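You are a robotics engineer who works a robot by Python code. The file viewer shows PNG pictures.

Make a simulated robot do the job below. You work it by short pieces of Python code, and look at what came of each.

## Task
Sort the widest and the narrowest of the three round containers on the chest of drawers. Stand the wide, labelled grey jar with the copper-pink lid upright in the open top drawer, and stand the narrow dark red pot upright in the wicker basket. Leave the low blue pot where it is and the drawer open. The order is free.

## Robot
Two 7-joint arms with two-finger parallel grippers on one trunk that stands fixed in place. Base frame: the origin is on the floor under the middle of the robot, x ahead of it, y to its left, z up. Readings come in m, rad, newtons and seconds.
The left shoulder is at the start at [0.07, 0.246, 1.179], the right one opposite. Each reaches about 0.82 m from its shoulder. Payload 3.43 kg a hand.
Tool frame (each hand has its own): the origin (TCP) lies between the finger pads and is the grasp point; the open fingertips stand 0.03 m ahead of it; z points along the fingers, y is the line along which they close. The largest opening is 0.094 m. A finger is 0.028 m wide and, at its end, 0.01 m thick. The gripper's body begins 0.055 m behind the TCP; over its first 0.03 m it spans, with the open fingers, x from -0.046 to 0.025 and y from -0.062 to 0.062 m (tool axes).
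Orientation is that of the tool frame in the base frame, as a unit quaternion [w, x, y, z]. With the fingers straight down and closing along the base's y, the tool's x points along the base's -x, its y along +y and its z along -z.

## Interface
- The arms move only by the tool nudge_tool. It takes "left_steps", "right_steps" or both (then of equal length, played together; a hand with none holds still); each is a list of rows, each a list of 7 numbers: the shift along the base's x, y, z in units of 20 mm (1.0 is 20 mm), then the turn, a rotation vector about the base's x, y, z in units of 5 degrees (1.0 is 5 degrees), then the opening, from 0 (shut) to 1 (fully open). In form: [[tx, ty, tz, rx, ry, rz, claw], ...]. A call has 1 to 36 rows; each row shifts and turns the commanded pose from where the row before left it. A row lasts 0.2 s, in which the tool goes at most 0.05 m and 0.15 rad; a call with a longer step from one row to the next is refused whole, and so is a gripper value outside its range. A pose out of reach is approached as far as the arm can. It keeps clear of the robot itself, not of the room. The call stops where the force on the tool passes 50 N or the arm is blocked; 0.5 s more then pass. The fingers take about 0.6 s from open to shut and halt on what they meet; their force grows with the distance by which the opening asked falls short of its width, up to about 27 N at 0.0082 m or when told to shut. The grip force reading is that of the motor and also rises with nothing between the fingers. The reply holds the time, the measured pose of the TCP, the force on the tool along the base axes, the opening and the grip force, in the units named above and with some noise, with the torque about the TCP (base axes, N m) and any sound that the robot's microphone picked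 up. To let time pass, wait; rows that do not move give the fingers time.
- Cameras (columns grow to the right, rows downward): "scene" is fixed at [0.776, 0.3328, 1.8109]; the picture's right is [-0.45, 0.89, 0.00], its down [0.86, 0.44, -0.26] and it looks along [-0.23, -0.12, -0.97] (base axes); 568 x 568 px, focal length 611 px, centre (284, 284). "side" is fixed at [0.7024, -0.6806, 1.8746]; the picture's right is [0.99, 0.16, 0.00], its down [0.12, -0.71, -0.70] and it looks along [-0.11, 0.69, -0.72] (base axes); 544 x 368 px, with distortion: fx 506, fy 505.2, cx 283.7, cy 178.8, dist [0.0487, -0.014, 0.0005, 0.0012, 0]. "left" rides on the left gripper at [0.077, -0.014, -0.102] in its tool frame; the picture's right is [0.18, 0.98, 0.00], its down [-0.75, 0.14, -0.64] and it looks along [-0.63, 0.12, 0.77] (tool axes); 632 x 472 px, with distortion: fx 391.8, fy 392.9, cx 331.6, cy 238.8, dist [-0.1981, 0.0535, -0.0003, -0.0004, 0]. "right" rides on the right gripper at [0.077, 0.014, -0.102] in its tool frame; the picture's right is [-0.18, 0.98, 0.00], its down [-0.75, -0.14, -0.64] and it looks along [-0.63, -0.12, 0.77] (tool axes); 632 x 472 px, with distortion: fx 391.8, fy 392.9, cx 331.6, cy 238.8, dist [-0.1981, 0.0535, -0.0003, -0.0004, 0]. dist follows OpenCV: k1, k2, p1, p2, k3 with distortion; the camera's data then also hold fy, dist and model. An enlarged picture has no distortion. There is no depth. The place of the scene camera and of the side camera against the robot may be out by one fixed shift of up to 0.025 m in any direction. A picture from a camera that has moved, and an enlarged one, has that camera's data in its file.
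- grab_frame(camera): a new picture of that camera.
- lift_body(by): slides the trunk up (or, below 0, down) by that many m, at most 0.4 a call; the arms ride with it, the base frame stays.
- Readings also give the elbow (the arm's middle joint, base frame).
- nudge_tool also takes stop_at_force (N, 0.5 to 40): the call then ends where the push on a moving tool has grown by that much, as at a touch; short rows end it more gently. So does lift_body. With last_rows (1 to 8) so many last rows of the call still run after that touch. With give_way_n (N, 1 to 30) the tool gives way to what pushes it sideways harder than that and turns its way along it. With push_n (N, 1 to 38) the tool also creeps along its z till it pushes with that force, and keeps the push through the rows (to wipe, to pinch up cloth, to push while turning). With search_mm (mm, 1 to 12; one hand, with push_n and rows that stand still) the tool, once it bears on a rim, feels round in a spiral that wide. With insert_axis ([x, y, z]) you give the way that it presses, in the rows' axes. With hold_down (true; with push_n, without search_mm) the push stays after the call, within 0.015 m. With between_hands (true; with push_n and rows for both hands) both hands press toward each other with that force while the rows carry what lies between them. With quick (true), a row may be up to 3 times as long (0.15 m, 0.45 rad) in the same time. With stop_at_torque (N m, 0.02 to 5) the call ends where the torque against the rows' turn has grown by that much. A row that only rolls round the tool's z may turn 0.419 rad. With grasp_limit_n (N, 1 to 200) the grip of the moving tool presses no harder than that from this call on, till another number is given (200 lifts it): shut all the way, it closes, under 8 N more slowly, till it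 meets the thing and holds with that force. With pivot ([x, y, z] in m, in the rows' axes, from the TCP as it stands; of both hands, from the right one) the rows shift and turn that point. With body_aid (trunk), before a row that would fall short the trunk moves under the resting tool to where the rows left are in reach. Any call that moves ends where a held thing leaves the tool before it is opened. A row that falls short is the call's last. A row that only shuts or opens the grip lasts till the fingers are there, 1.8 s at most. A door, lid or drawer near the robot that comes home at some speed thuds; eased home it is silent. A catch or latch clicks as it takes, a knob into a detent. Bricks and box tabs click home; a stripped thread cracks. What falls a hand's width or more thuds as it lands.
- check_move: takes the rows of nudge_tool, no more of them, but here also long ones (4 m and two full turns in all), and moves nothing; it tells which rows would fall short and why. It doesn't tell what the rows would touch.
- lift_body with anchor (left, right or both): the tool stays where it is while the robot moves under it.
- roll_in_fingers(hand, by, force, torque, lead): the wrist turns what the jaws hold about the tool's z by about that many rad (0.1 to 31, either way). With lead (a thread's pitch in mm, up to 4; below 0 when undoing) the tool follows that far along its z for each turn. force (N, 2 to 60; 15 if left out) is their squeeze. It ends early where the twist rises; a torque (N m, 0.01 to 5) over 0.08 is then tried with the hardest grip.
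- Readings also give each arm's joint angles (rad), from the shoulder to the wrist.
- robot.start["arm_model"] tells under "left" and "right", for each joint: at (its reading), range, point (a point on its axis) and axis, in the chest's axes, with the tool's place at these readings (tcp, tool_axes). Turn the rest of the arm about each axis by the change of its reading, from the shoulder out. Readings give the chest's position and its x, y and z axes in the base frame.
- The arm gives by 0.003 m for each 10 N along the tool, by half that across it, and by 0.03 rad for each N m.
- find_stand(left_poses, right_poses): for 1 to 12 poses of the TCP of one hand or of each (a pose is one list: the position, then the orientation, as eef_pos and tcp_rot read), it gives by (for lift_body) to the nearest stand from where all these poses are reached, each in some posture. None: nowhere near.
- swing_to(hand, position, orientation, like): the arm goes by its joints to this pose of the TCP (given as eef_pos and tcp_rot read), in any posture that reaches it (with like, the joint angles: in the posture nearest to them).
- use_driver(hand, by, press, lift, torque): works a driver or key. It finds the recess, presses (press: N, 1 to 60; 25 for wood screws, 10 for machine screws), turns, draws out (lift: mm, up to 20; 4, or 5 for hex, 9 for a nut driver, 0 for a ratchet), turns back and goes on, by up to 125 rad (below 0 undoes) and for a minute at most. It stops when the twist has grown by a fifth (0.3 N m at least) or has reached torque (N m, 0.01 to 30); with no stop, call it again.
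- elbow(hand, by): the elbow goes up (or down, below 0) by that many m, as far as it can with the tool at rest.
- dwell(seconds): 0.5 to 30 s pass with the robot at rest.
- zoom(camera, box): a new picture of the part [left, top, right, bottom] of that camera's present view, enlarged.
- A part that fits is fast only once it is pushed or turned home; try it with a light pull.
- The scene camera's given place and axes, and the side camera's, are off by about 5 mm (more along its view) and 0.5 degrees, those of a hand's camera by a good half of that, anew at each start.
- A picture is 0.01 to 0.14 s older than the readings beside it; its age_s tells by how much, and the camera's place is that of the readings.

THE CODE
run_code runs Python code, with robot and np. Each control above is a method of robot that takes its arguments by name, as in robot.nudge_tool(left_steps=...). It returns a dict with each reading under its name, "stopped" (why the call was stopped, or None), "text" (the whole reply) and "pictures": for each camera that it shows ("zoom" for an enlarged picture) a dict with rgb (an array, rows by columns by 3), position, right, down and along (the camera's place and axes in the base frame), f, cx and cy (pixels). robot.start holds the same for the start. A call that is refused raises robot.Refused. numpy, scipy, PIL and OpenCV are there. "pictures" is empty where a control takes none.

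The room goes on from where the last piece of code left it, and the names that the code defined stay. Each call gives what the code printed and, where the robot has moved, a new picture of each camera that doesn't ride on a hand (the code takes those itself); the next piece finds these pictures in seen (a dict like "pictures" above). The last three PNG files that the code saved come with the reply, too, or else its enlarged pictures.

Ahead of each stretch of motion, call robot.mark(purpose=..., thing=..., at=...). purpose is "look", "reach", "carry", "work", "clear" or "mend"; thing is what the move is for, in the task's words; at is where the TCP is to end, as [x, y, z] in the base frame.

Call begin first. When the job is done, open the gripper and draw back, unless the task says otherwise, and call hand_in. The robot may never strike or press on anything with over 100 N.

Request:
begin()

```text
The code runs in /workdir/runs/start0.
time_s: 0.0
left_eef_pos: [0.4259, 0.4049, 1.1519]
left_tcp_rot: [0.0, 0.0, 1.0, 0.0]
left_contact_force: [0.5, -0.8, 0.3]
left_wrist_torque: [-0.01, 0.02, 0.0]
left_width: 0.0941
left_gripper_force: 0.1
left_joint angles: [2.861, -0.182, -0.595, 1.864, 0.721, -1.368, -0.298]
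left_elbow: [0.1717, 0.2106, 1.4507]
right_eef_pos: [0.4227, 0.0132, 1.1764]
right_tcp_rot: [0.0, 0.0, 1.0, -0.001]
right_contact_force: [0.8, 0.7, 0.0]
right_wrist_torque: [-0.01, 0.01, -0.01]
right_width: 0.0939
right_gripper_force: 0.0
right_joint angles: [2.527, 0.173, 1.051, 1.609, 2.026, 1.646, -2.566]
right_elbow: [0.2467, -0.2737, 1.4075]
trunk travel left (down, up): [-0.759, 0.081]
chest position: [0.0004, -0.0005, 1.1796]
chest axes: [[1.0, 0.0, -0.0001], [0.0, 1.0, -0.0001], [0.0001, 0.0001, 1.0]]
at 0 s; pictures: scene, side
```

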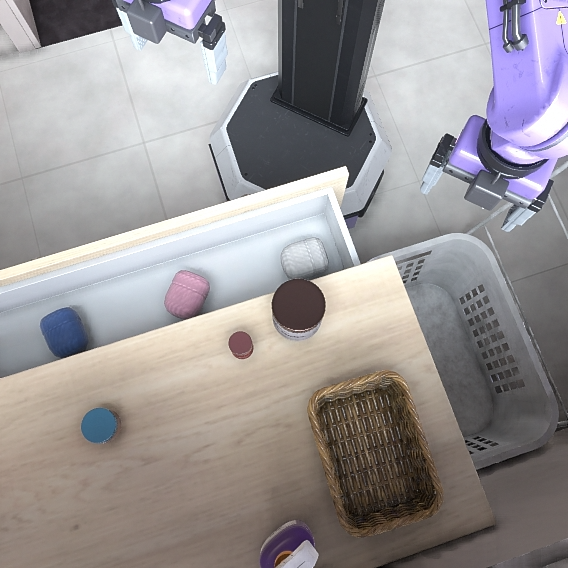

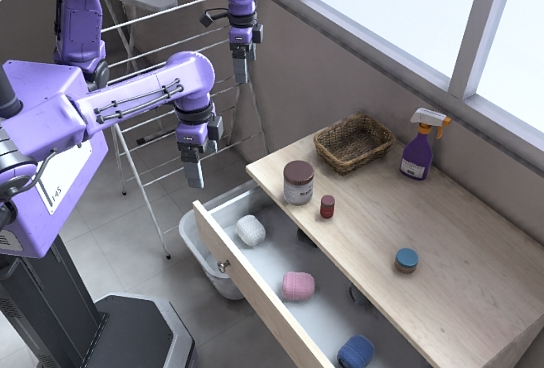

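```python
from PIL import Image
import cv2
print(robot.start.keys())
for k,v in robot.start['pictures'].items():
    print(k, {a:b for a,b in v.items() if a!='rgb'})
print(robot.start['arm_model'])
z1=robot.zoom(camera='scene', box=[210,250,350,390])['pictures']['zoom']
z2=robot.zoom(camera='side', box=[260,145,360,235])['pictures']['zoom']
for z in (z1,z2): print({a:b for a,b in z.items() if a!='rgb'}, z['rgb'].shape)
Image.fromarray(z1['rgb']).save('z1.png');Image.fromarray(z2['rgb']).save('z2.png')
```

```text
dict_keys(['stopped', 'text', 'time_s', 'left_eef_pos', 'left_tcp_rot', 'left_contact_force', 'left_wrist_torque', 'left_width', 'left_gripper_force', 'left_joint angles', 'left_elbow', 'right_eef_pos', 'right_tcp_rot', 'right_contact_force', 'right_wrist_torque', 'right_width', 'right_gripper_force', 'right_joint angles', 'right_elbow', 'trunk travel left (down, up)', 'chest position', 'chest axes', 'pictures', 'arm_model'])
scene {'position': array([0.776 , 0.3328, 1.8109]), 'right': array([-0.452,  0.892,  0.   ]), 'down': array([ 0.8623,  0.437 , -0.2558]), 'along': array([-0.2282, -0.1156, -0.9667]), 'f': 610.6, 'cx': 284.0, 'cy': 284.0, 'age_s': 0.06}
right {'position': array([0.3466, 0.0278, 1.2785]), 'right': array([ 0.1859,  0.9825, -0.001 ]), 'down': array([ 0.7546, -0.1421,  0.6406]), 'along': array([ 0.6293, -0.1198, -0.7679]), 'f': 391.8, 'cx': 331.6, 'cy': 238.8, 'fy': 392.9, 'dist': array([-0.1981,  0.0535, -0.0003, -0.0004,  0.    ]), 'model': 'radial', 'age_s': 0.048}
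left {'position': array([0.3484, 0.3898, 1.253 ]), 'right': array([-1.834e-01,  9.830e-01, -2.000e-04]), 'down': array([0.7537, 0.1407, 0.642 ]), 'along': array([ 0.6312,  0.1176, -0.7667]), 'f': 391.8, 'cx': 331.6, 'cy': 238.8, 'fy': 392.9, 'dist': array([-0.1981,  0.0535, -0.0003, -0.0004,  0.    ]), 'model': 'radial', 'age_s': 0.048}
side {'position': array([ 0.7024, -0.6806,  1.8746]), 'right': array([0.9868, 0.1618, 0.    ]), 'down': array([ 0.1159, -0.7073, -0.6973]), 'along': array([-0.1128,  0.6881, -0.7168]), 'f': 506.0, 'cx': 283.7, 'cy': 178.8, 'fy': 505.2, 'dist': array([ 0.0487, -0.014 ,  0.0005,  0.0012,  0.    ]), 'model': 'radial', 'age_s': 0.083}
{'left': {'at': [2.86025, -0.18186, -0.59586, 1.86471, 0.72065, -1.36886, -0.29897], 'range': [[-1.15192, 2.96706], [-0.40143, 2.56563], [-2.56563, 2.56563], [0.03491, 2.51327], [-2.86234, 2.86234], [-2.86234, 2.86234], [-3.00197, 3.00197]], 'point': [[0.0699, 0.177, -0.0009], [0.0699, 0.2462, -0.0009], [0.0936, 0.2305, 0.0812], [0.1733, 0.2102, 0.2688], [0.264, 0.2719, 0.2516], [0.4252, 0.404, 0.1606], [0.4253, 0.404, 0.1056]], 'axis': [[0.0, -1.0, -0.0001], [-0.9607, 0.0, 0.2775], [-0.2729, 0.1809, -0.9449], [-0.4976, 0.814, 0.2996], [-0.7089, -0.5807, 0.4002], [0.2548, -0.8276, 0.5002], [-0.0004, -0.0001, 1.0]], 'slides': [False, False, False, False, False, False, False], 'tcp': [0.4253, 0.404, -0.0294], 'tool_axes': [[-1.0, 0.0001, -0.0004], [0.0001, 1.0, 0.0001], [0.0004, 0.0001, -1.0]]}, 'right': {'at': [2.52741, 0.17349, 1.05139, 1.60867, 2.02685, 1.64585, -2.56476], 'range': [[-1.15192, 2.96706], [-0.40143, 2.56563], [-2.56563, 2.56563], [0.03491, 2.51327], [-2.86234, 2.86234], [-2.86234, 2.86234], [-3.00197, 3.00197]], 'point': [[0.0699, -0.1772, -0.0009], [0.0699, -0.2464, -0.0009], [0.1191, -0.2614, 0.069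], [0.2488, -0.271, 0.2273], [0.3165, -0.1831, 0.2302], [0.4234, 0.0128, 0.1862], [0.4234, 0.0128, 0.1312]], 'axis': [[0.0, -1.0, -0.0001], [0.8174, 0.0001, -0.5761], [0.5675, -0.1728, 0.8051], [-0.6602, 0.4888, 0.5703], [0.4702, 0.861, -0.1937], [-0.4719, 0.7261, -0.5], [0.0, 0.0002, -1.0]], 'slides': [False, False, False, False, False, False, False], 'tcp': [0.4234, 0.0128, -0.0038], 'tool_axes': [[-1.0, 0.0004, 0.0], [0.0004, 1.0, 0.0002], [0.0, 0.0002, -1.0]]}}
{'position': array([0.776 , 0.3328, 1.8109]), 'right': array([-0.452,  0.892,  0.   ]), 'down': array([ 0.8623,  0.437 , -0.2558]), 'along': array([-0.2282, -0.1156, -0.9667]), 'f': 2477.2, 'cx': 300.2, 'cy': 137.9, 'age_s': 0.06} (568, 568, 3)
{'position': array([ 0.7024, -0.6806,  1.8746]), 'right': array([0.9868, 0.1618, 0.    ]), 'down': array([ 0.1159, -0.7073, -0.6973]), 'along': array([-0.1128,  0.6881, -0.7168]), 'f': 2085.3, 'cx': 163.7, 'cy': 139.4, 'age_s': 0.083} (371, 544, 3)
at 0 s; pictures: z1.png, z2.png
```

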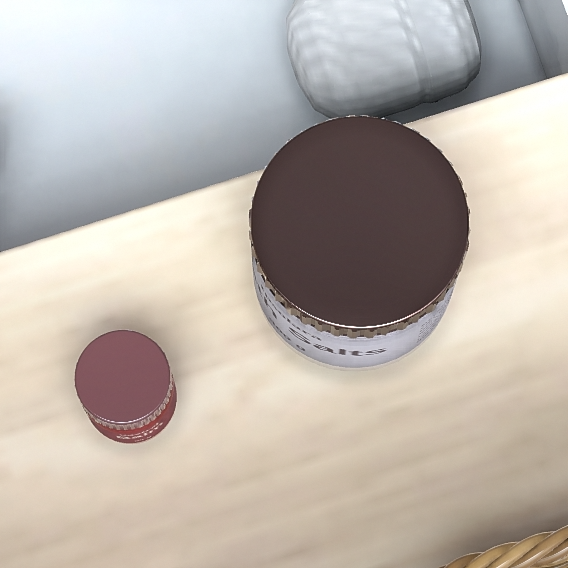

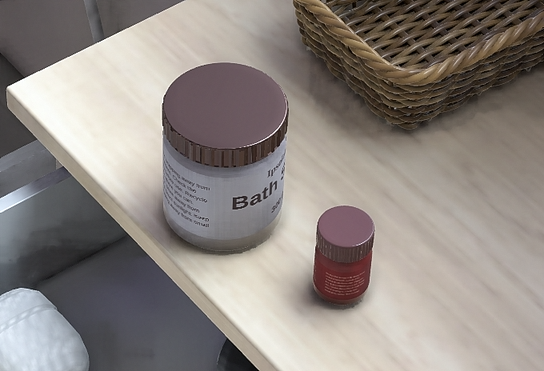

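```python
L0=robot.grab_frame(camera='left')['pictures']['left']
R0=robot.grab_frame(camera='right')['pictures']['right']
S0=robot.grab_frame(camera='side')['pictures']['side']
C0=robot.grab_frame(camera='scene')['pictures']['scene']
def up(p,name,s=2):
    im=Image.fromarray(p['rgb']); im.resize((im.width*s,im.height*s),Image.LANCZOS).save(name)
up(L0,'L0.png');up(R0,'R0.png');up(S0,'S0.png')
```

```text
at 0 s; pictures: L0.png, R0.png, S0.png
```

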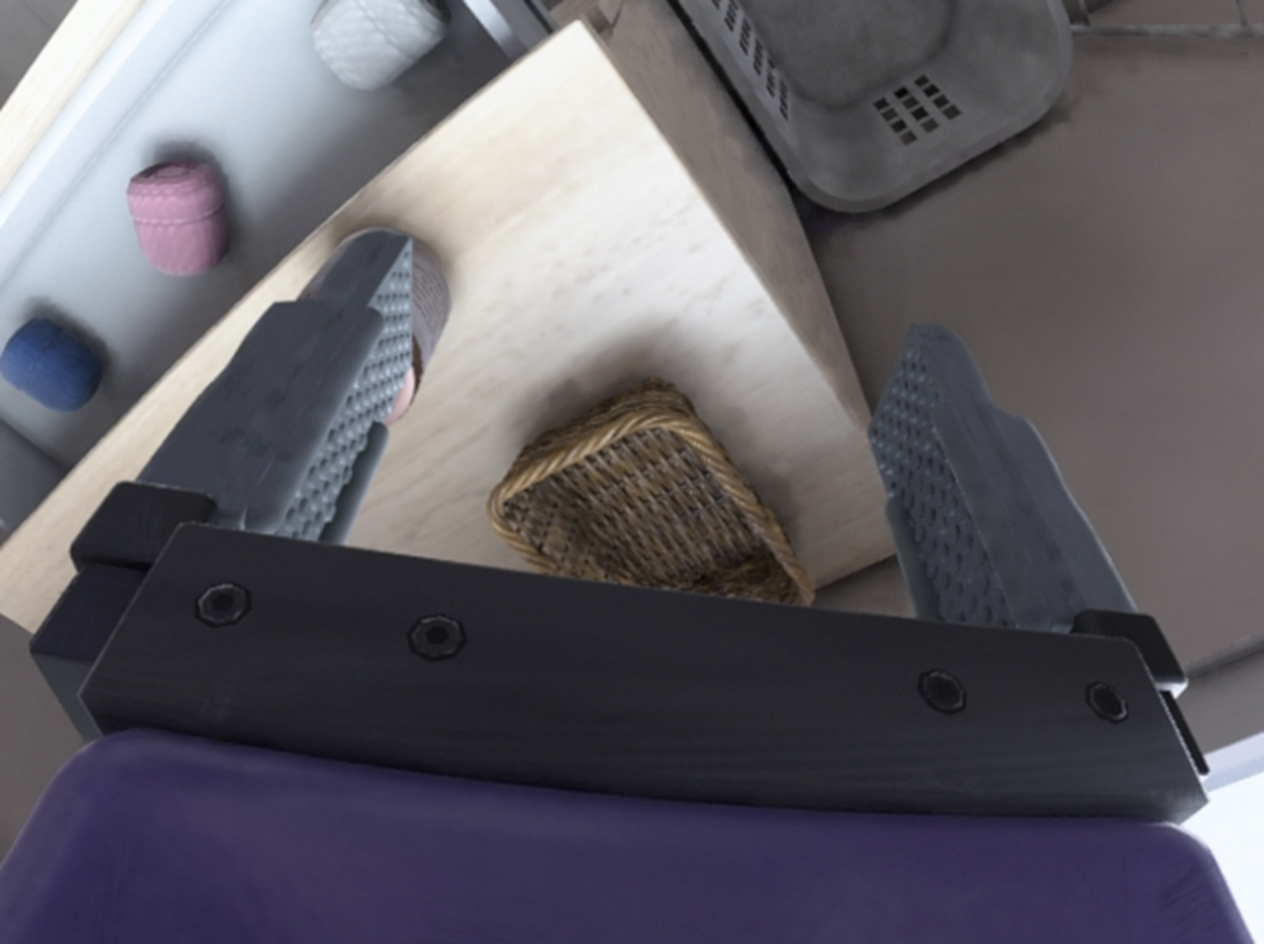

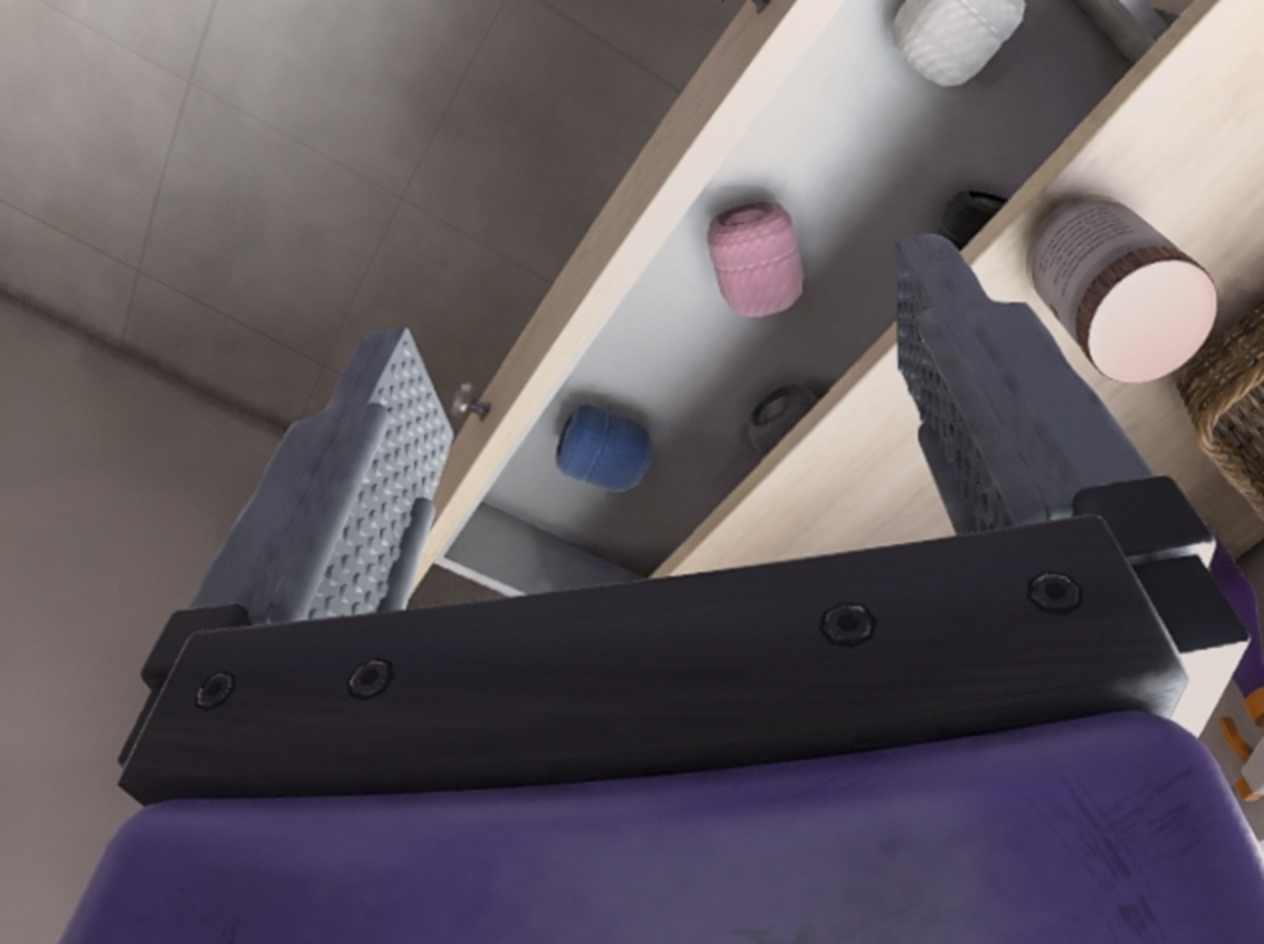

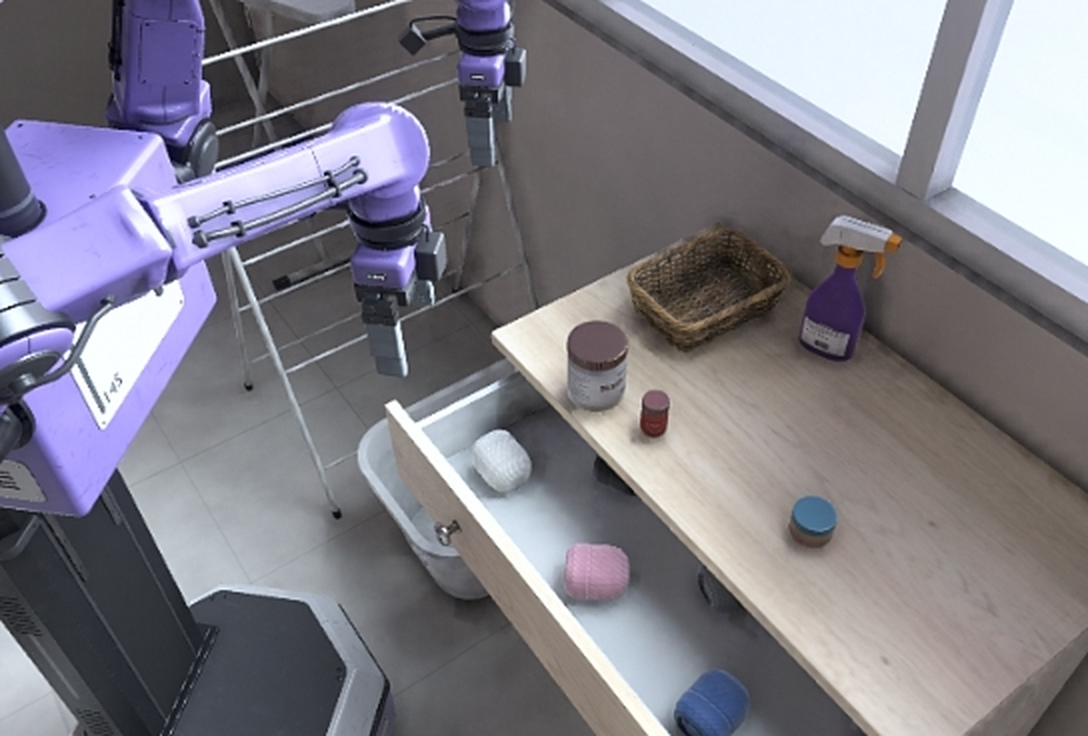

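```python
def ray(p,u,v):
    fx=p['f'];fy=p.get('fy',fx)
    if 'dist' in p and p['dist'] is not None:
        K=np.array([[fx,0,p['cx']],[0,fy,p['cy']],[0,0,1.]])
        x,y=cv2.undistortPointsIter(np.array([[[u,v]]],float),K,np.array(p['dist'],float),None,None,(3,100,1e-9))[0,0]
    else:
        x=(u-p['cx'])/fx;y=(v-p['cy'])/fy
    d=np.array(p['along'])+x*np.array(p['right'])+y*np.array(p['down'])
    return np.array(p['position'],float),d/np.linalg.norm(d)
def proj(p,X):
    X=np.atleast_2d(X)-np.array(p['position'])
    R=np.array([p['right'],p['down'],p['along']]);c=X@R.T
    x=c[:,0]/c[:,2];y=c[:,1]/c[:,2]
    if 'dist' in p and p['dist'] is not None:
        k1,k2,p1,p2,k3=p['dist'];r2=x*x+y*y;k=1+k1*r2+k2*r2*r2+k3*r2**3
        x,y=x*k+2*p1*x*y+p2*(r2+2*x*x),y*k+p1*(r2+2*y*y)+2*p2*x*y
    return np.c_[x*p['f']+p['cx'],y*p.get('fy',p['f'])+p['cy']]
def tri(*rs):
    A=np.zeros((3,3));b=np.zeros(3)
    for o,d in rs:
        M=np.eye(3)-np.outer(d,d);A+=M;b+=M@o
    X=np.linalg.solve(A,b)
    return X.round(4),[round(float(np.linalg.norm(np.cross(X-o,d))),4) for o,d in rs]
def onz(r,z):
    o,d=r;return (o+d*(z-o[2])/d[2]).round(4)
print('corner',tri(ray(C0,392,256),ray(S0,246.5,166.5)),tri(ray(C0,392,256),ray(S0,246.5,166.5),ray(L0,290,10.5)))
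print('jar lid',tri(ray(z1,360,221),ray(z2,226,105)),tri(ray(z1,360,221),ray(z2,226,105),ray(R0,576,160.5)))
print('pot lid',tri(ray(z1,122.5,376.5),ray(z2,346.5,226)))
print('pink',tri(ray(C0,187,294),ray(S0,298.5,286)),tri(ray(L0,89,109),ray(R0,378,130)))
print('blue',tri(ray(C0,64,332),ray(S0,356,352)),tri(ray(L0,26,182),ray(R0,302,224)))
print('white',tri(ray(C0,304,259),ray(S0,251,230)),tri(ray(L0,189,14),ray(R0,479,13)))
print('drawer front top corner',tri(ray(C0,346,167),ray(S0,193.5,202)))
z3=robot.zoom(camera='right', box=[490,80,632,210])['pictures']['zoom']
z4=robot.zoom(camera='scene', box=[270,150,420,300])['pictures']['zoom']
z5=robot.zoom(camera='side', box=[175,150,345,310])['pictures']['zoom']
for n,z in (('z3',z3),('z4',z4),('z5',z5)): up(z,n+'.png')
```

```text
corner (array([0.4201, 0.3554, 0.8296]), [0.0013, 0.0013]) (array([0.4173, 0.3582, 0.8246]), [0.0025, 0.0031, 0.0029])
jar lid (array([0.5876, 0.2612, 0.9322]), [0.0009, 0.0009]) (array([0.5845, 0.262 , 0.9226]), [0.0015, 0.0068, 0.0061])
pot lid (array([0.6729, 0.2054, 0.8929]), [0.0013, 0.0013])
pink (array([0.6188, 0.0498, 0.7131]), [0.0036, 0.0036]) (array([0.6153, 0.0516, 0.6974]), [0.0002, 0.0002])
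blue (array([ 0.7807, -0.112 ,  0.7212]), [0.0021, 0.0021]) (array([ 0.7782, -0.1113,  0.6947]), [0.0007, 0.0007])
white (array([0.4581, 0.2131, 0.7139]), [0.0013, 0.0013]) (array([0.4582, 0.216 , 0.696 ]), [0.0008, 0.0008])
drawer front top corner (array([0.2971, 0.2138, 0.8071]), [0.0015, 0.0015])
at 0 s; pictures: z3.png, z4.png, z5.png
```

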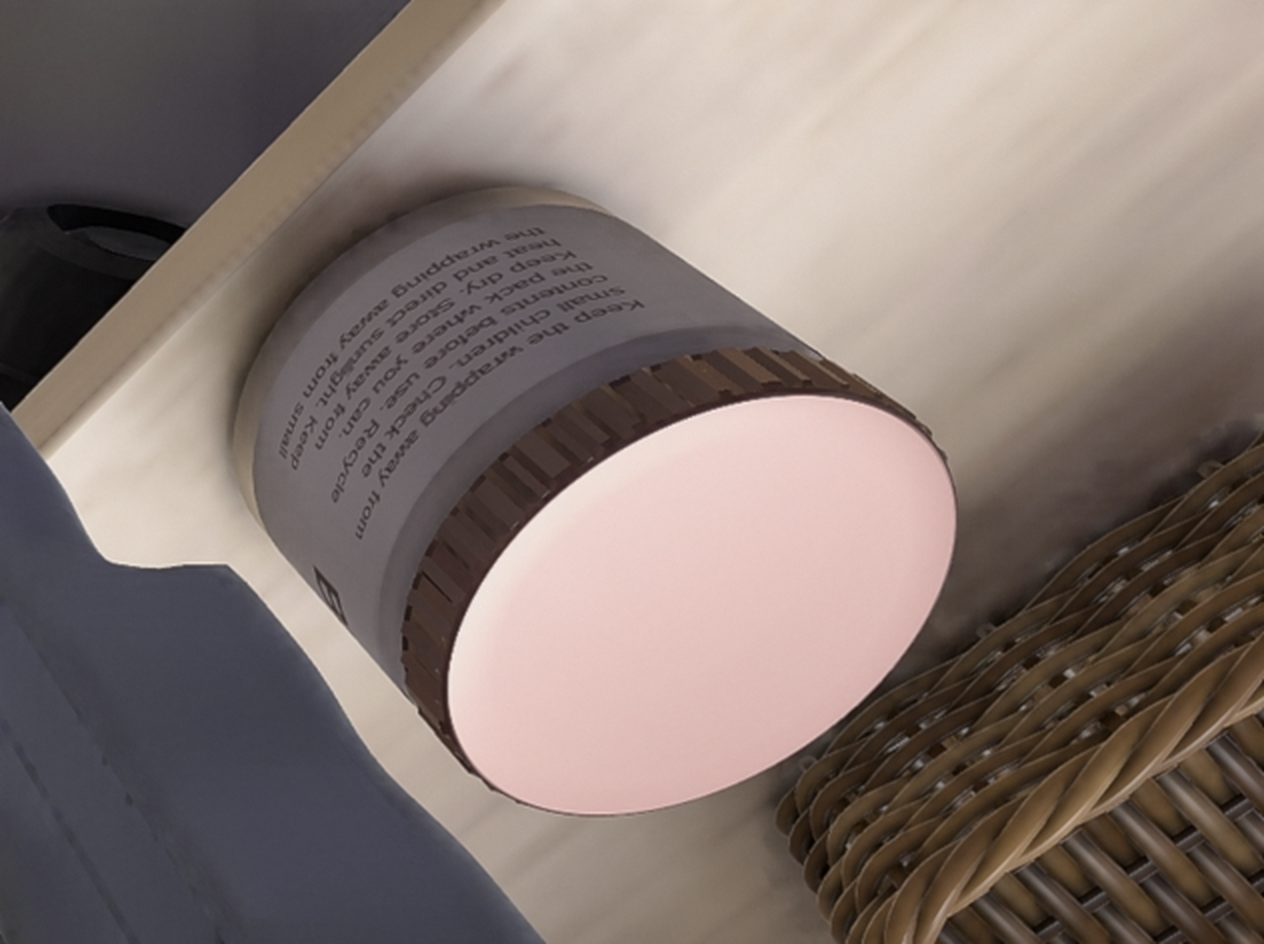

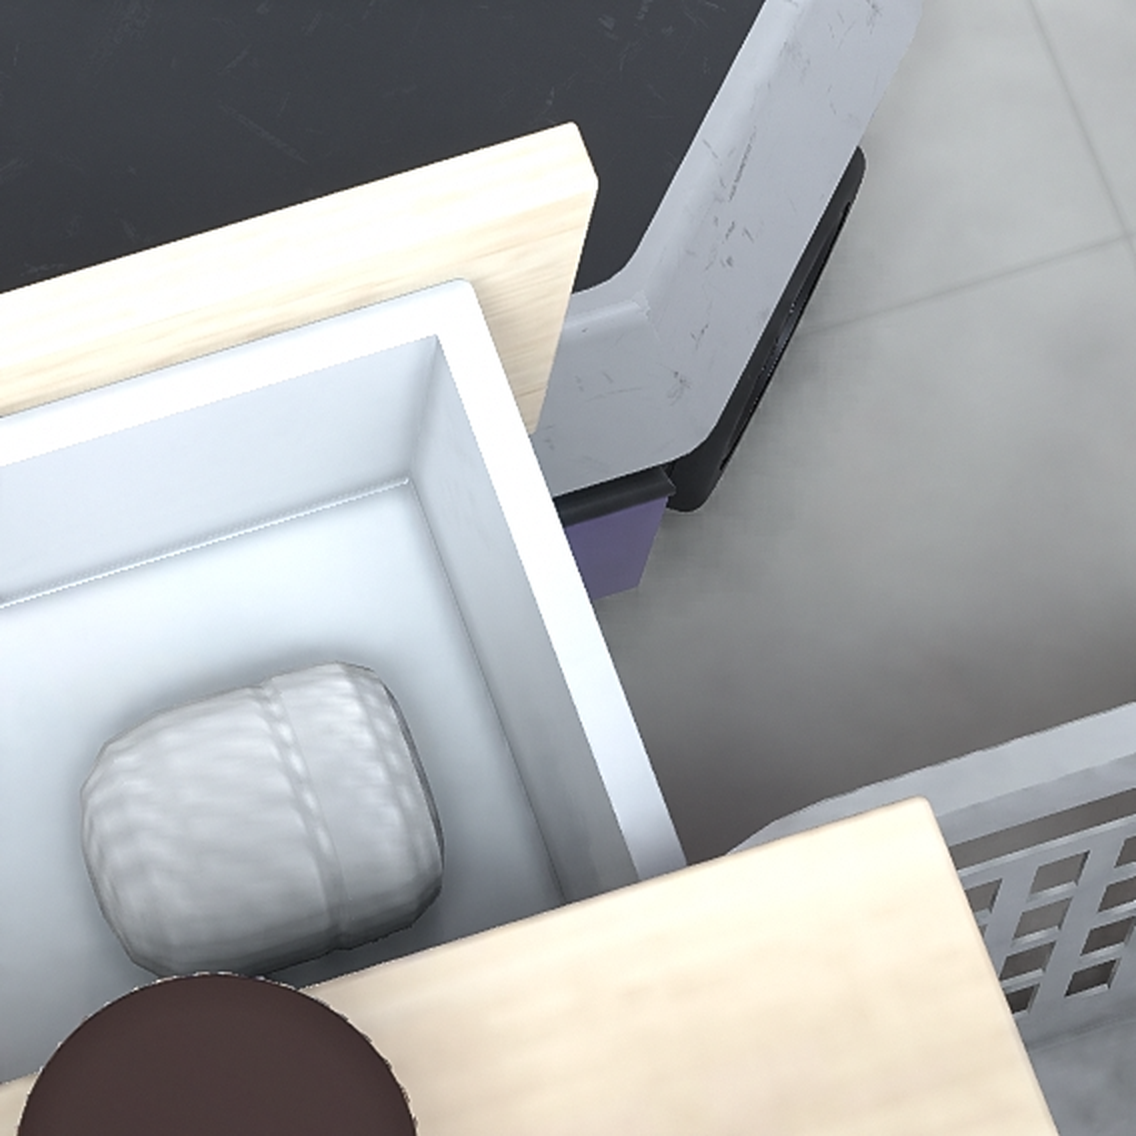

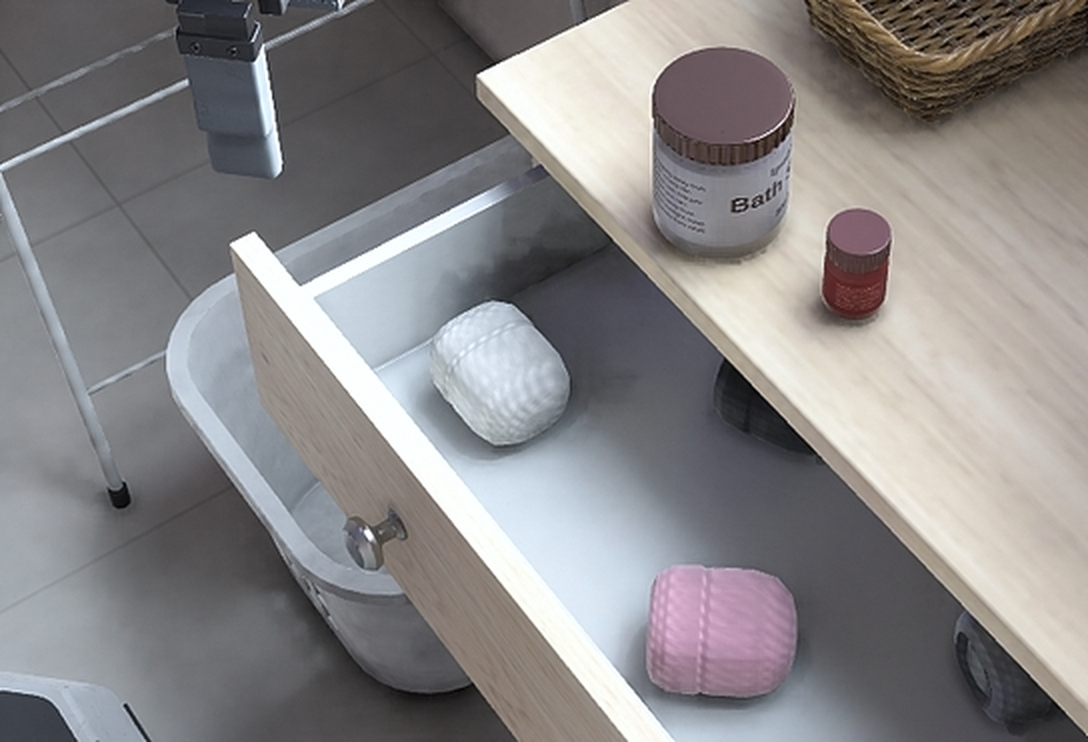

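```python
SH=np.array([-0.002,0.002,-0.019])
def sh(p):
    q=dict(p);q['position']=np.array(p['position'])+SH;return q
print('corner',tri(ray(sh(z4),462,398.5),ray(sh(z5),238.5,37.5),ray(L0,290,10.5)))
print('jar lid',tri(ray(sh(z1),360,221),ray(sh(z2),226,105),ray(z3,351,302.5)))
print('pot lid',tri(ray(sh(z1),122.5,376.5),ray(sh(z2),346.5,226)))
print('front outer',tri(ray(sh(z4),287,61),ray(sh(z5),115,122)))
print('front inner',tri(ray(sh(z4),299,91),ray(sh(z5),127.5,116)))
for nm,cam in (('scene',C0),('side',S0)):
    img=cv2.resize(cam['rgb'],None,fx=2,fy=2,interpolation=cv2.INTER_CUBIC)
    for h in ('left','right'):
        P=np.array(robot.start[h+'_eef_pos'])
        pts=[P+[dx,s*0.047,-0.03] for dx in(-.014,.014) for s in(-1,1)]
        for u,v in proj(sh(cam),np.array(pts)): cv2.circle(img,(int(2*u),int(2*v)),2,(255,0,0),-1)
        for u,v in proj(cam,np.array(pts)): cv2.circle(img,(int(2*u),int(2*v)),2,(0,255,0),-1)
    Image.fromarray(img).save(nm+'_ov.png')
```

```text
corner (array([0.4164, 0.3577, 0.8111]), [0.001, 0.0004, 0.001])
jar lid (array([0.5853, 0.2638, 0.9128]), [0.0009, 0.0012, 0.0009])
pot lid (array([0.6709, 0.2074, 0.8739]), [0.0013, 0.0013])
front outer (array([0.2924, 0.2145, 0.7865]), [0.0011, 0.0011])
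front inner (array([0.3045, 0.2262, 0.7869]), [0.0014, 0.0014])
at 0 s; pictures: scene_ov.png, side_ov.png
```

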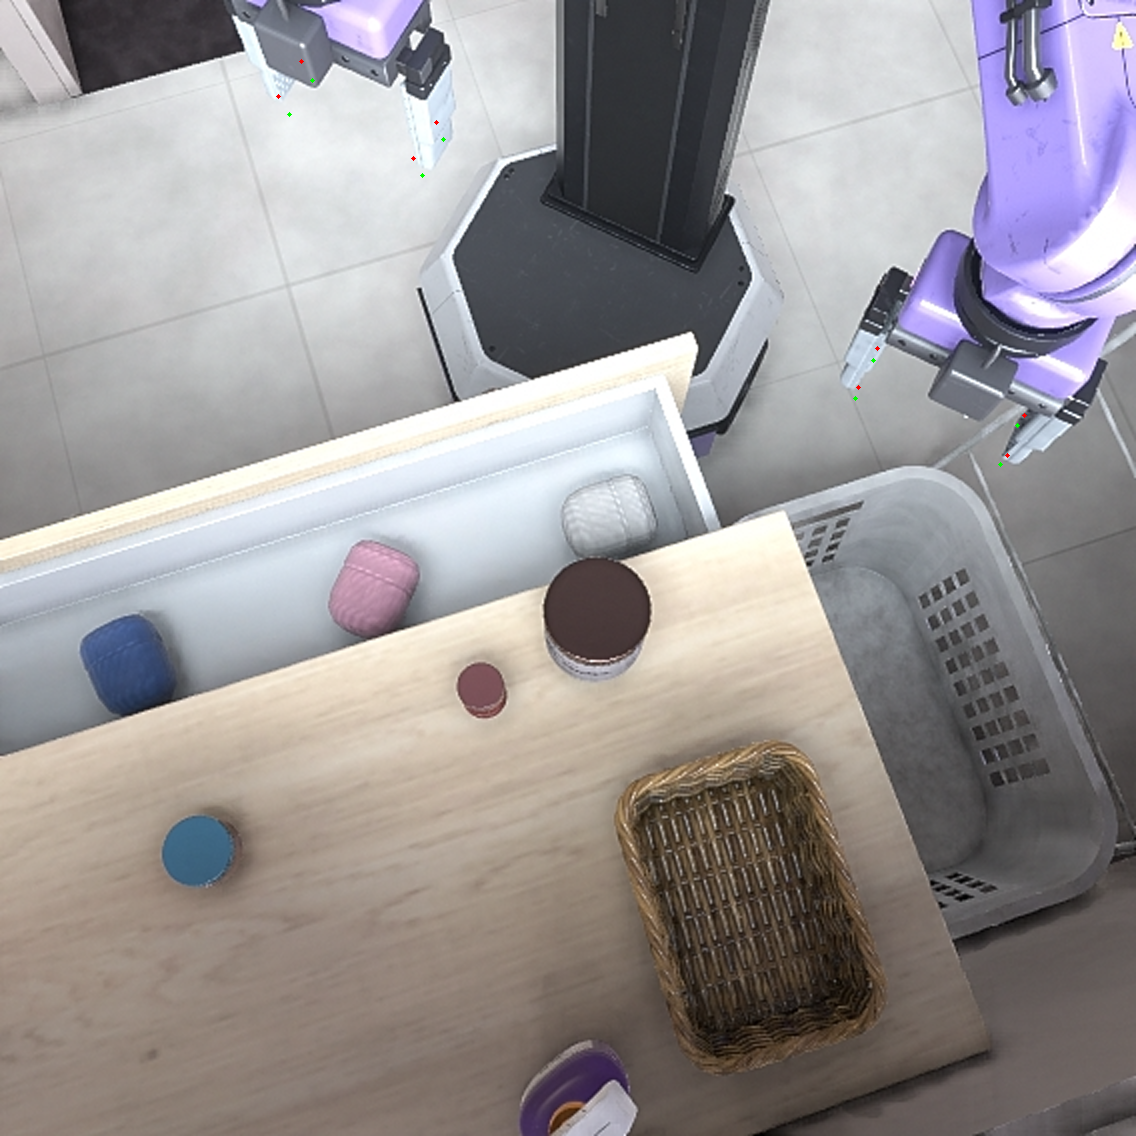

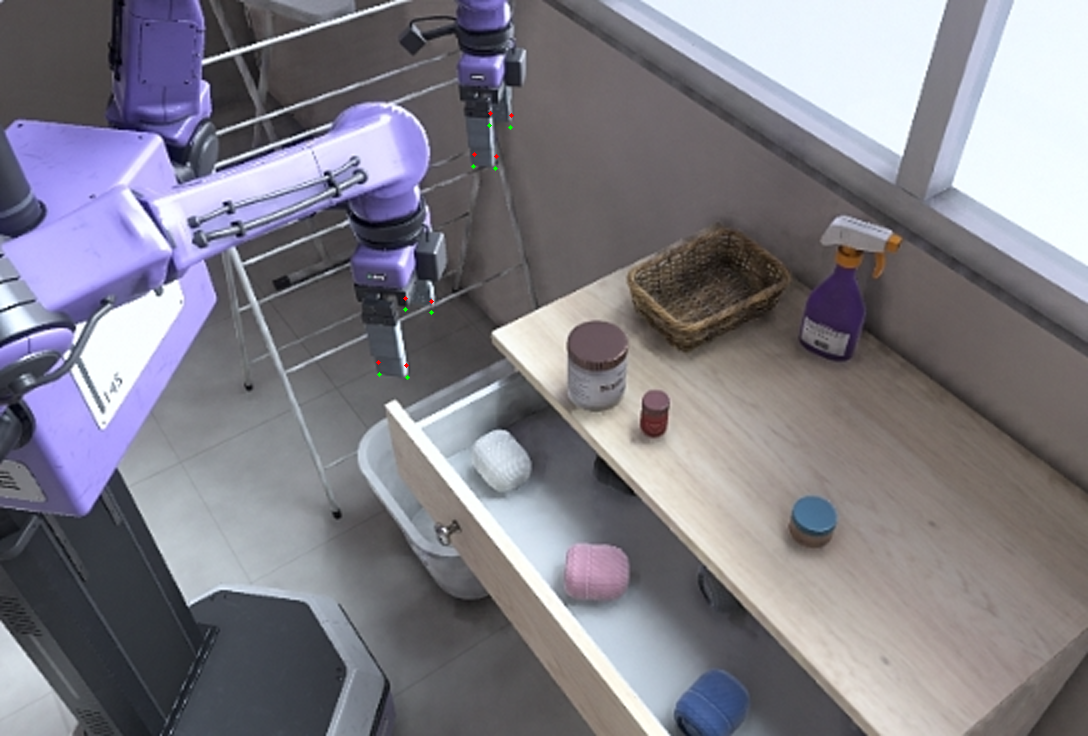

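```python
z6=robot.zoom(camera='scene', box=[280,355,470,545])['pictures']['zoom']
z7=robot.zoom(camera='side', box=[300,100,460,200])['pictures']['zoom']
z8=robot.zoom(camera='left', box=[230,170,420,312])['pictures']['zoom']
for n,z in (('z6',z6),('z7',z7),('z8',z8)): up(z,n+'.png')
ZT=0.811
a=onz(ray(sh(C0),392,256),ZT);b=onz(ray(sh(C0),0,377),ZT)
U=(b-a)/np.linalg.norm(b-a);N=np.array([U[1],-U[0],0]);O=a.copy();O[2]=0
print(a,b,U,N,np.degrees(np.arctan2(U[1],U[0])))
def loc(X): X=np.array(X)-O;return np.array([X@U,X@N,X[2]]).round(4)
def glob(u,n,z): return O+u*U+n*N+np.array([0,0,z])
print('front inner',loc([0.3045,0.2262,0.7869]),'outer',loc([0.2924,0.2145,0.7865]))
for nm,X in dict(jar=[0.5853,0.2638,0.9128],pot=[0.6709,0.2074,0.8739],white=[0.4582,0.216,0.696],pink=[0.6153,0.0516,0.6974],blue=[0.7782,-0.1113,0.6947]).items(): print(nm,loc(X))
for z in (0.74,0.75,0.76,0.77): print('wall top outer',z,loc(onz(ray(sh(z4),234,140),z)),'inner',loc(onz(ray(sh(z4),219,168),z)))
for z in (0.65,0.66,0.67,0.68): print('floor corner',z,loc(onz(ray(sh(z4),205,240),z)), 'side floor edge',loc(onz(ray(sh(z5),200,178),z)),loc(onz(ray(sh(z5),290,129),z)))
# diameters
print('jar d',np.linalg.norm(onz(ray(sh(z1),249,221),0.912)-onz(ray(sh(z1),470,221),0.912)))
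print('pot d',np.linalg.norm(onz(ray(sh(z1),75,377),0.873)-onz(ray(sh(z1),170.5,377),0.873)))
```

```text
[0.4169 0.3575 0.811 ] [ 0.8846 -0.1177  0.811 ] [ 0.70146013 -0.71270869  0.        ] [-0.71270869 -0.70146013  0.        ] -45.455731555912074
front inner [0.0147 0.1722 0.7869] outer [0.0146 0.189  0.7865]
jar [ 0.1849 -0.0543  0.9128]
pot [ 0.2851 -0.0757  0.8739]
white [0.1298 0.0698 0.696 ]
pink [0.3572 0.0732 0.6974]
blue [0.5876 0.0713 0.6947]
wall top outer 0.74 [0.0408 0.1775 0.74  ] inner [0.0525 0.1658 0.74  ]
wall top outer 0.75 [0.0429 0.1735 0.75  ] inner [0.0545 0.1619 0.75  ]
wall top outer 0.76 [0.045  0.1696 0.76  ] inner [0.0566 0.1581 0.76  ]
wall top outer 0.77 [0.0471 0.1657 0.77  ] inner [0.0586 0.1543 0.77  ]
floor corner 0.65 [0.0543 0.1639 0.65  ] side floor edge [0.0493 0.101  0.65  ] [ 0.0467 -0.0429  0.65  ]
floor corner 0.66 [0.0561 0.1604 0.66  ] side floor edge [0.0567 0.1046 0.66  ] [ 0.0541 -0.0381  0.66  ]
floor corner 0.67 [0.058  0.1569 0.67  ] side floor edge [0.0641 0.1081 0.67  ] [ 0.0615 -0.0335  0.67  ]
floor corner 0.68 [0.0599 0.1533 0.68  ] side floor edge [0.0715 0.1116 0.68  ] [ 0.0689 -0.0288  0.68  ]
jar d 0.08045452131483972
pot d 0.03573261815204703
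at 0 s; pictures: z6.png, z7.png, z8.png
```

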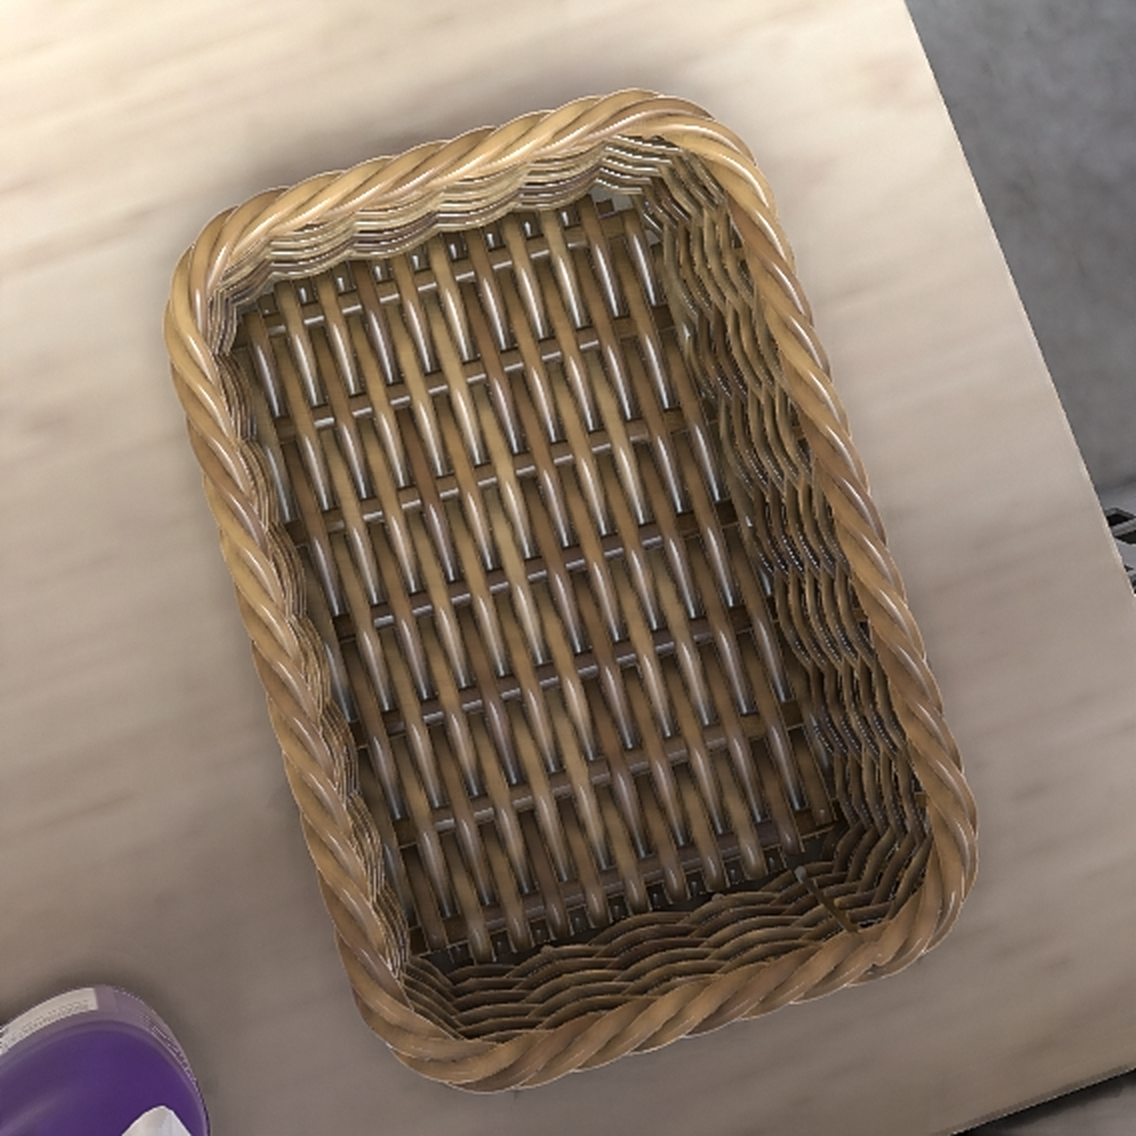

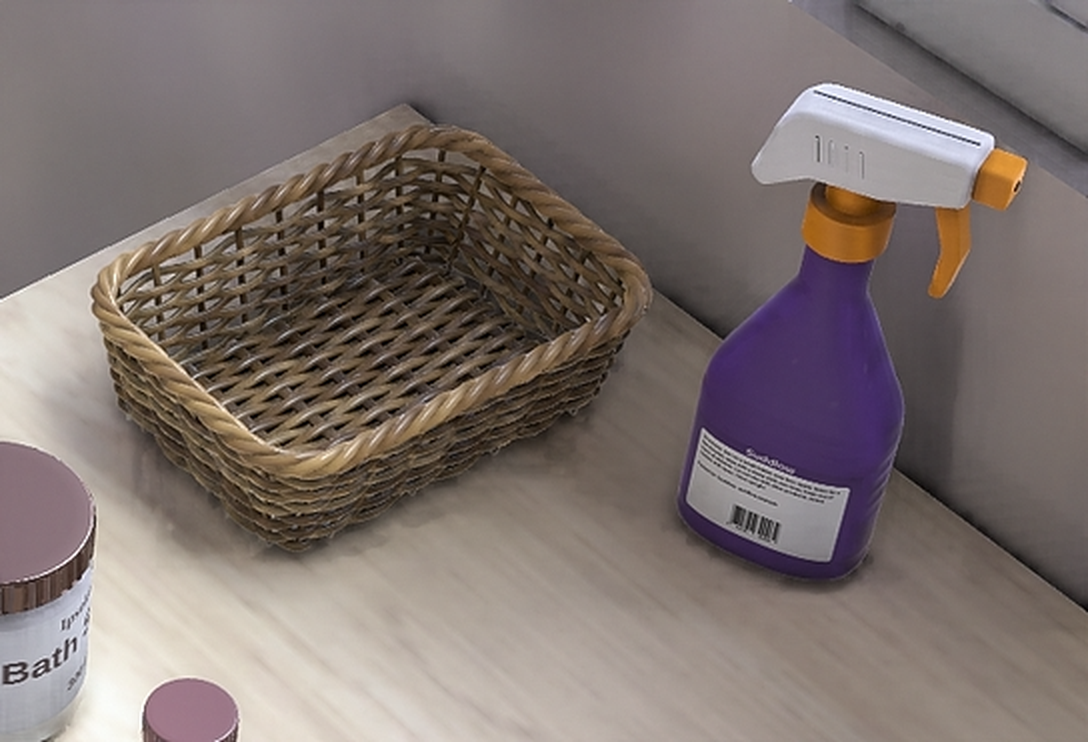

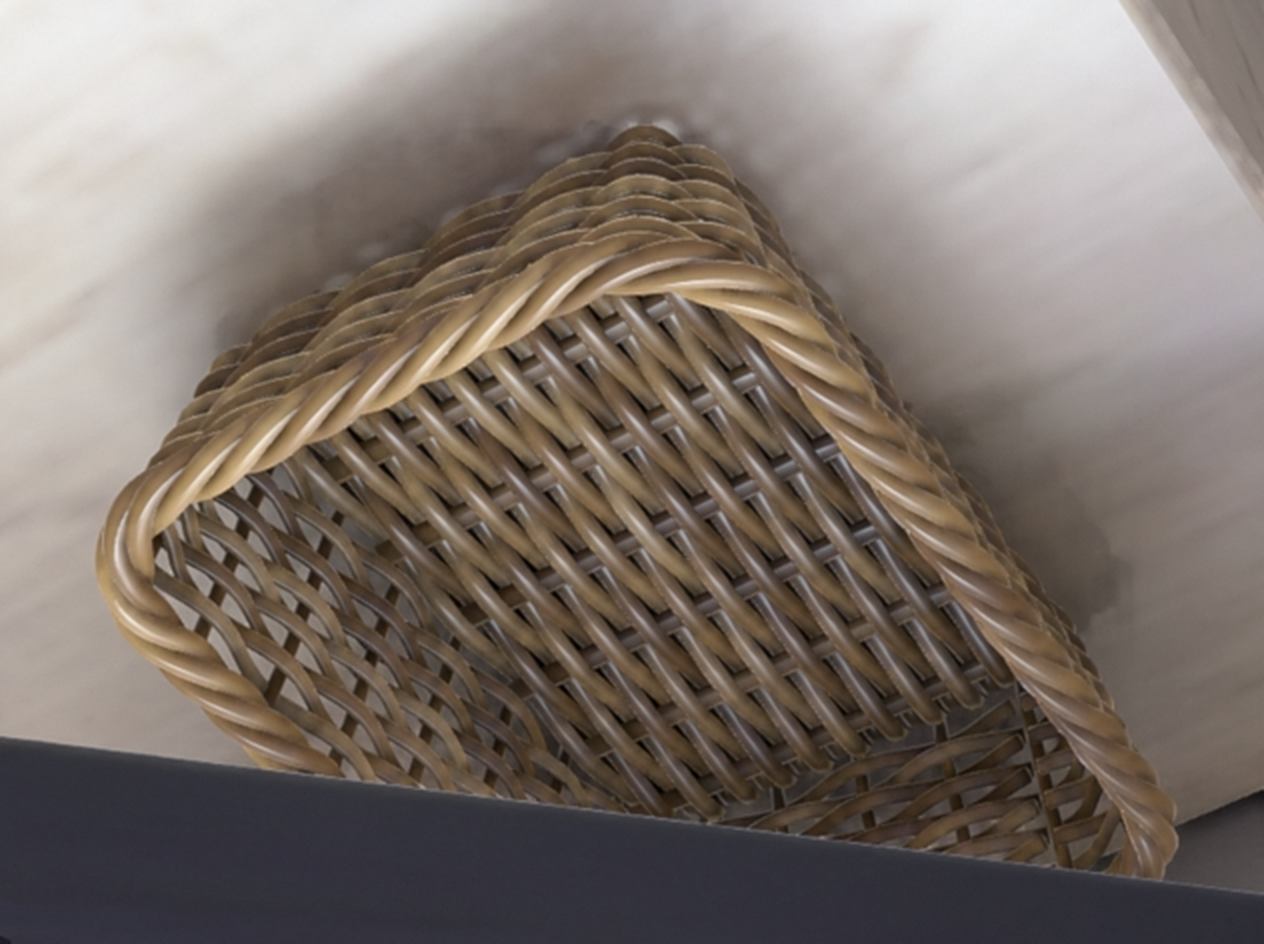

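```python
from scipy.spatial.transform import Rotation as Rot, Slerp
for nm,a,b in (('near right',(105,125),(152,231)),('near left',(357,68),(53,142)),('far left',(465,465),(219,68)),('far right',(214,528),(319,145))):
    X,e=tri(ray(sh(z6),*a),ray(sh(z7),*b));print(nm,X,e,loc(X))
for p in ((112,150),(322,92),(420,422),(210,492),(266,289)): 
    X=onz(ray(sh(z6),*p),0.818);print('floor',X,loc(X))
R_DOWN=Rot.from_quat([0,1,0,0])
def ori(yaw,tilt=0):
    return Rot.from_euler('z',yaw,degrees=True)*Rot.from_euler('y',-tilt,degrees=True)*R_DOWN
def wxyz(R): q=R.as_quat();return [float(q[3]),float(q[0]),float(q[1]),float(q[2])]
def fromq(q): return Rot.from_quat([q[1],q[2],q[3],q[0]])
print(ori(44.5,20).as_matrix().round(2))
def pose(P,R): return [float(x) for x in P]+wxyz(R)
JP=glob(0.243,0.082,0.74)
print(JP)
print('jar',robot.find_stand(left_poses=[pose([0.5853,0.2638,0.885],ori(44.5)),pose([0.5853,0.2638,0.97],ori(44.5)),pose(JP,ori(44.5)),pose(JP+[0,0,0.18],ori(44.5))])['text'])
for yaw in (0,20,40):
  for t in (0,10,20,30,40):
    r1=robot.find_stand(left_poses=[pose([0.6709,0.2074,0.86],ori(yaw,t))])
    r2=robot.find_stand(left_poses=[pose([0.745,0.485,0.868],ori(yaw,t))])
    print(yaw,t,r1['text'],'|',r2['text'])
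```

```text
near right [0.6974 0.3438 0.8815] [0.0059, 0.0059] [ 0.2065 -0.1903  0.8815]
near left [0.61   0.444  0.8767] [0.0008, 0.0008] [ 0.0738 -0.1983  0.8767]
far left [0.7511 0.5659 0.8777] [0.0053, 0.0053] [ 0.0859 -0.3844  0.8777]
far right [0.8349 0.4712 0.8813] [0.0001, 0.0001] [ 0.2122 -0.3777  0.8813]
floor [0.6957 0.354  0.818 ] [ 0.1981 -0.1962  0.818 ]
floor [0.6185 0.4397 0.818 ] [ 0.0828 -0.2013  0.818 ]
floor [0.7467 0.5522 0.818 ] [ 0.0926 -0.3716  0.818 ]
floor [0.8247 0.4717 0.818 ] [ 0.2047 -0.3707  0.818 ]
floor [0.723  0.4555 0.818 ] [ 0.1449 -0.2869  0.818 ]
[[-0.67 -0.7   0.24]
 [-0.66  0.71  0.24]
 [-0.34  0.   -0.94]]
[0.5289127  0.12679206 0.74      ]
jar by: -0.1
0 0 by: None | by: None
0 10 by: -0.1 | by: None
0 20 by: -0.1 | by: None
0 30 by: -0.1 | by: None
0 40 by: -0.1 | by: None
20 0 by: None | by: None
20 10 by: -0.1 | by: None
20 20 by: -0.1 | by: None
20 30 by: -0.1 | by: None
20 40 by: -0.1 | by: -0.2
40 0 by: None | by: None
40 10 by: -0.1 | by: None
40 20 by: -0.1 | by: None
40 30 by: -0.1 | by: None
40 40 by: -0.1 | by: None
at 0 s; pictures: scene, side
```

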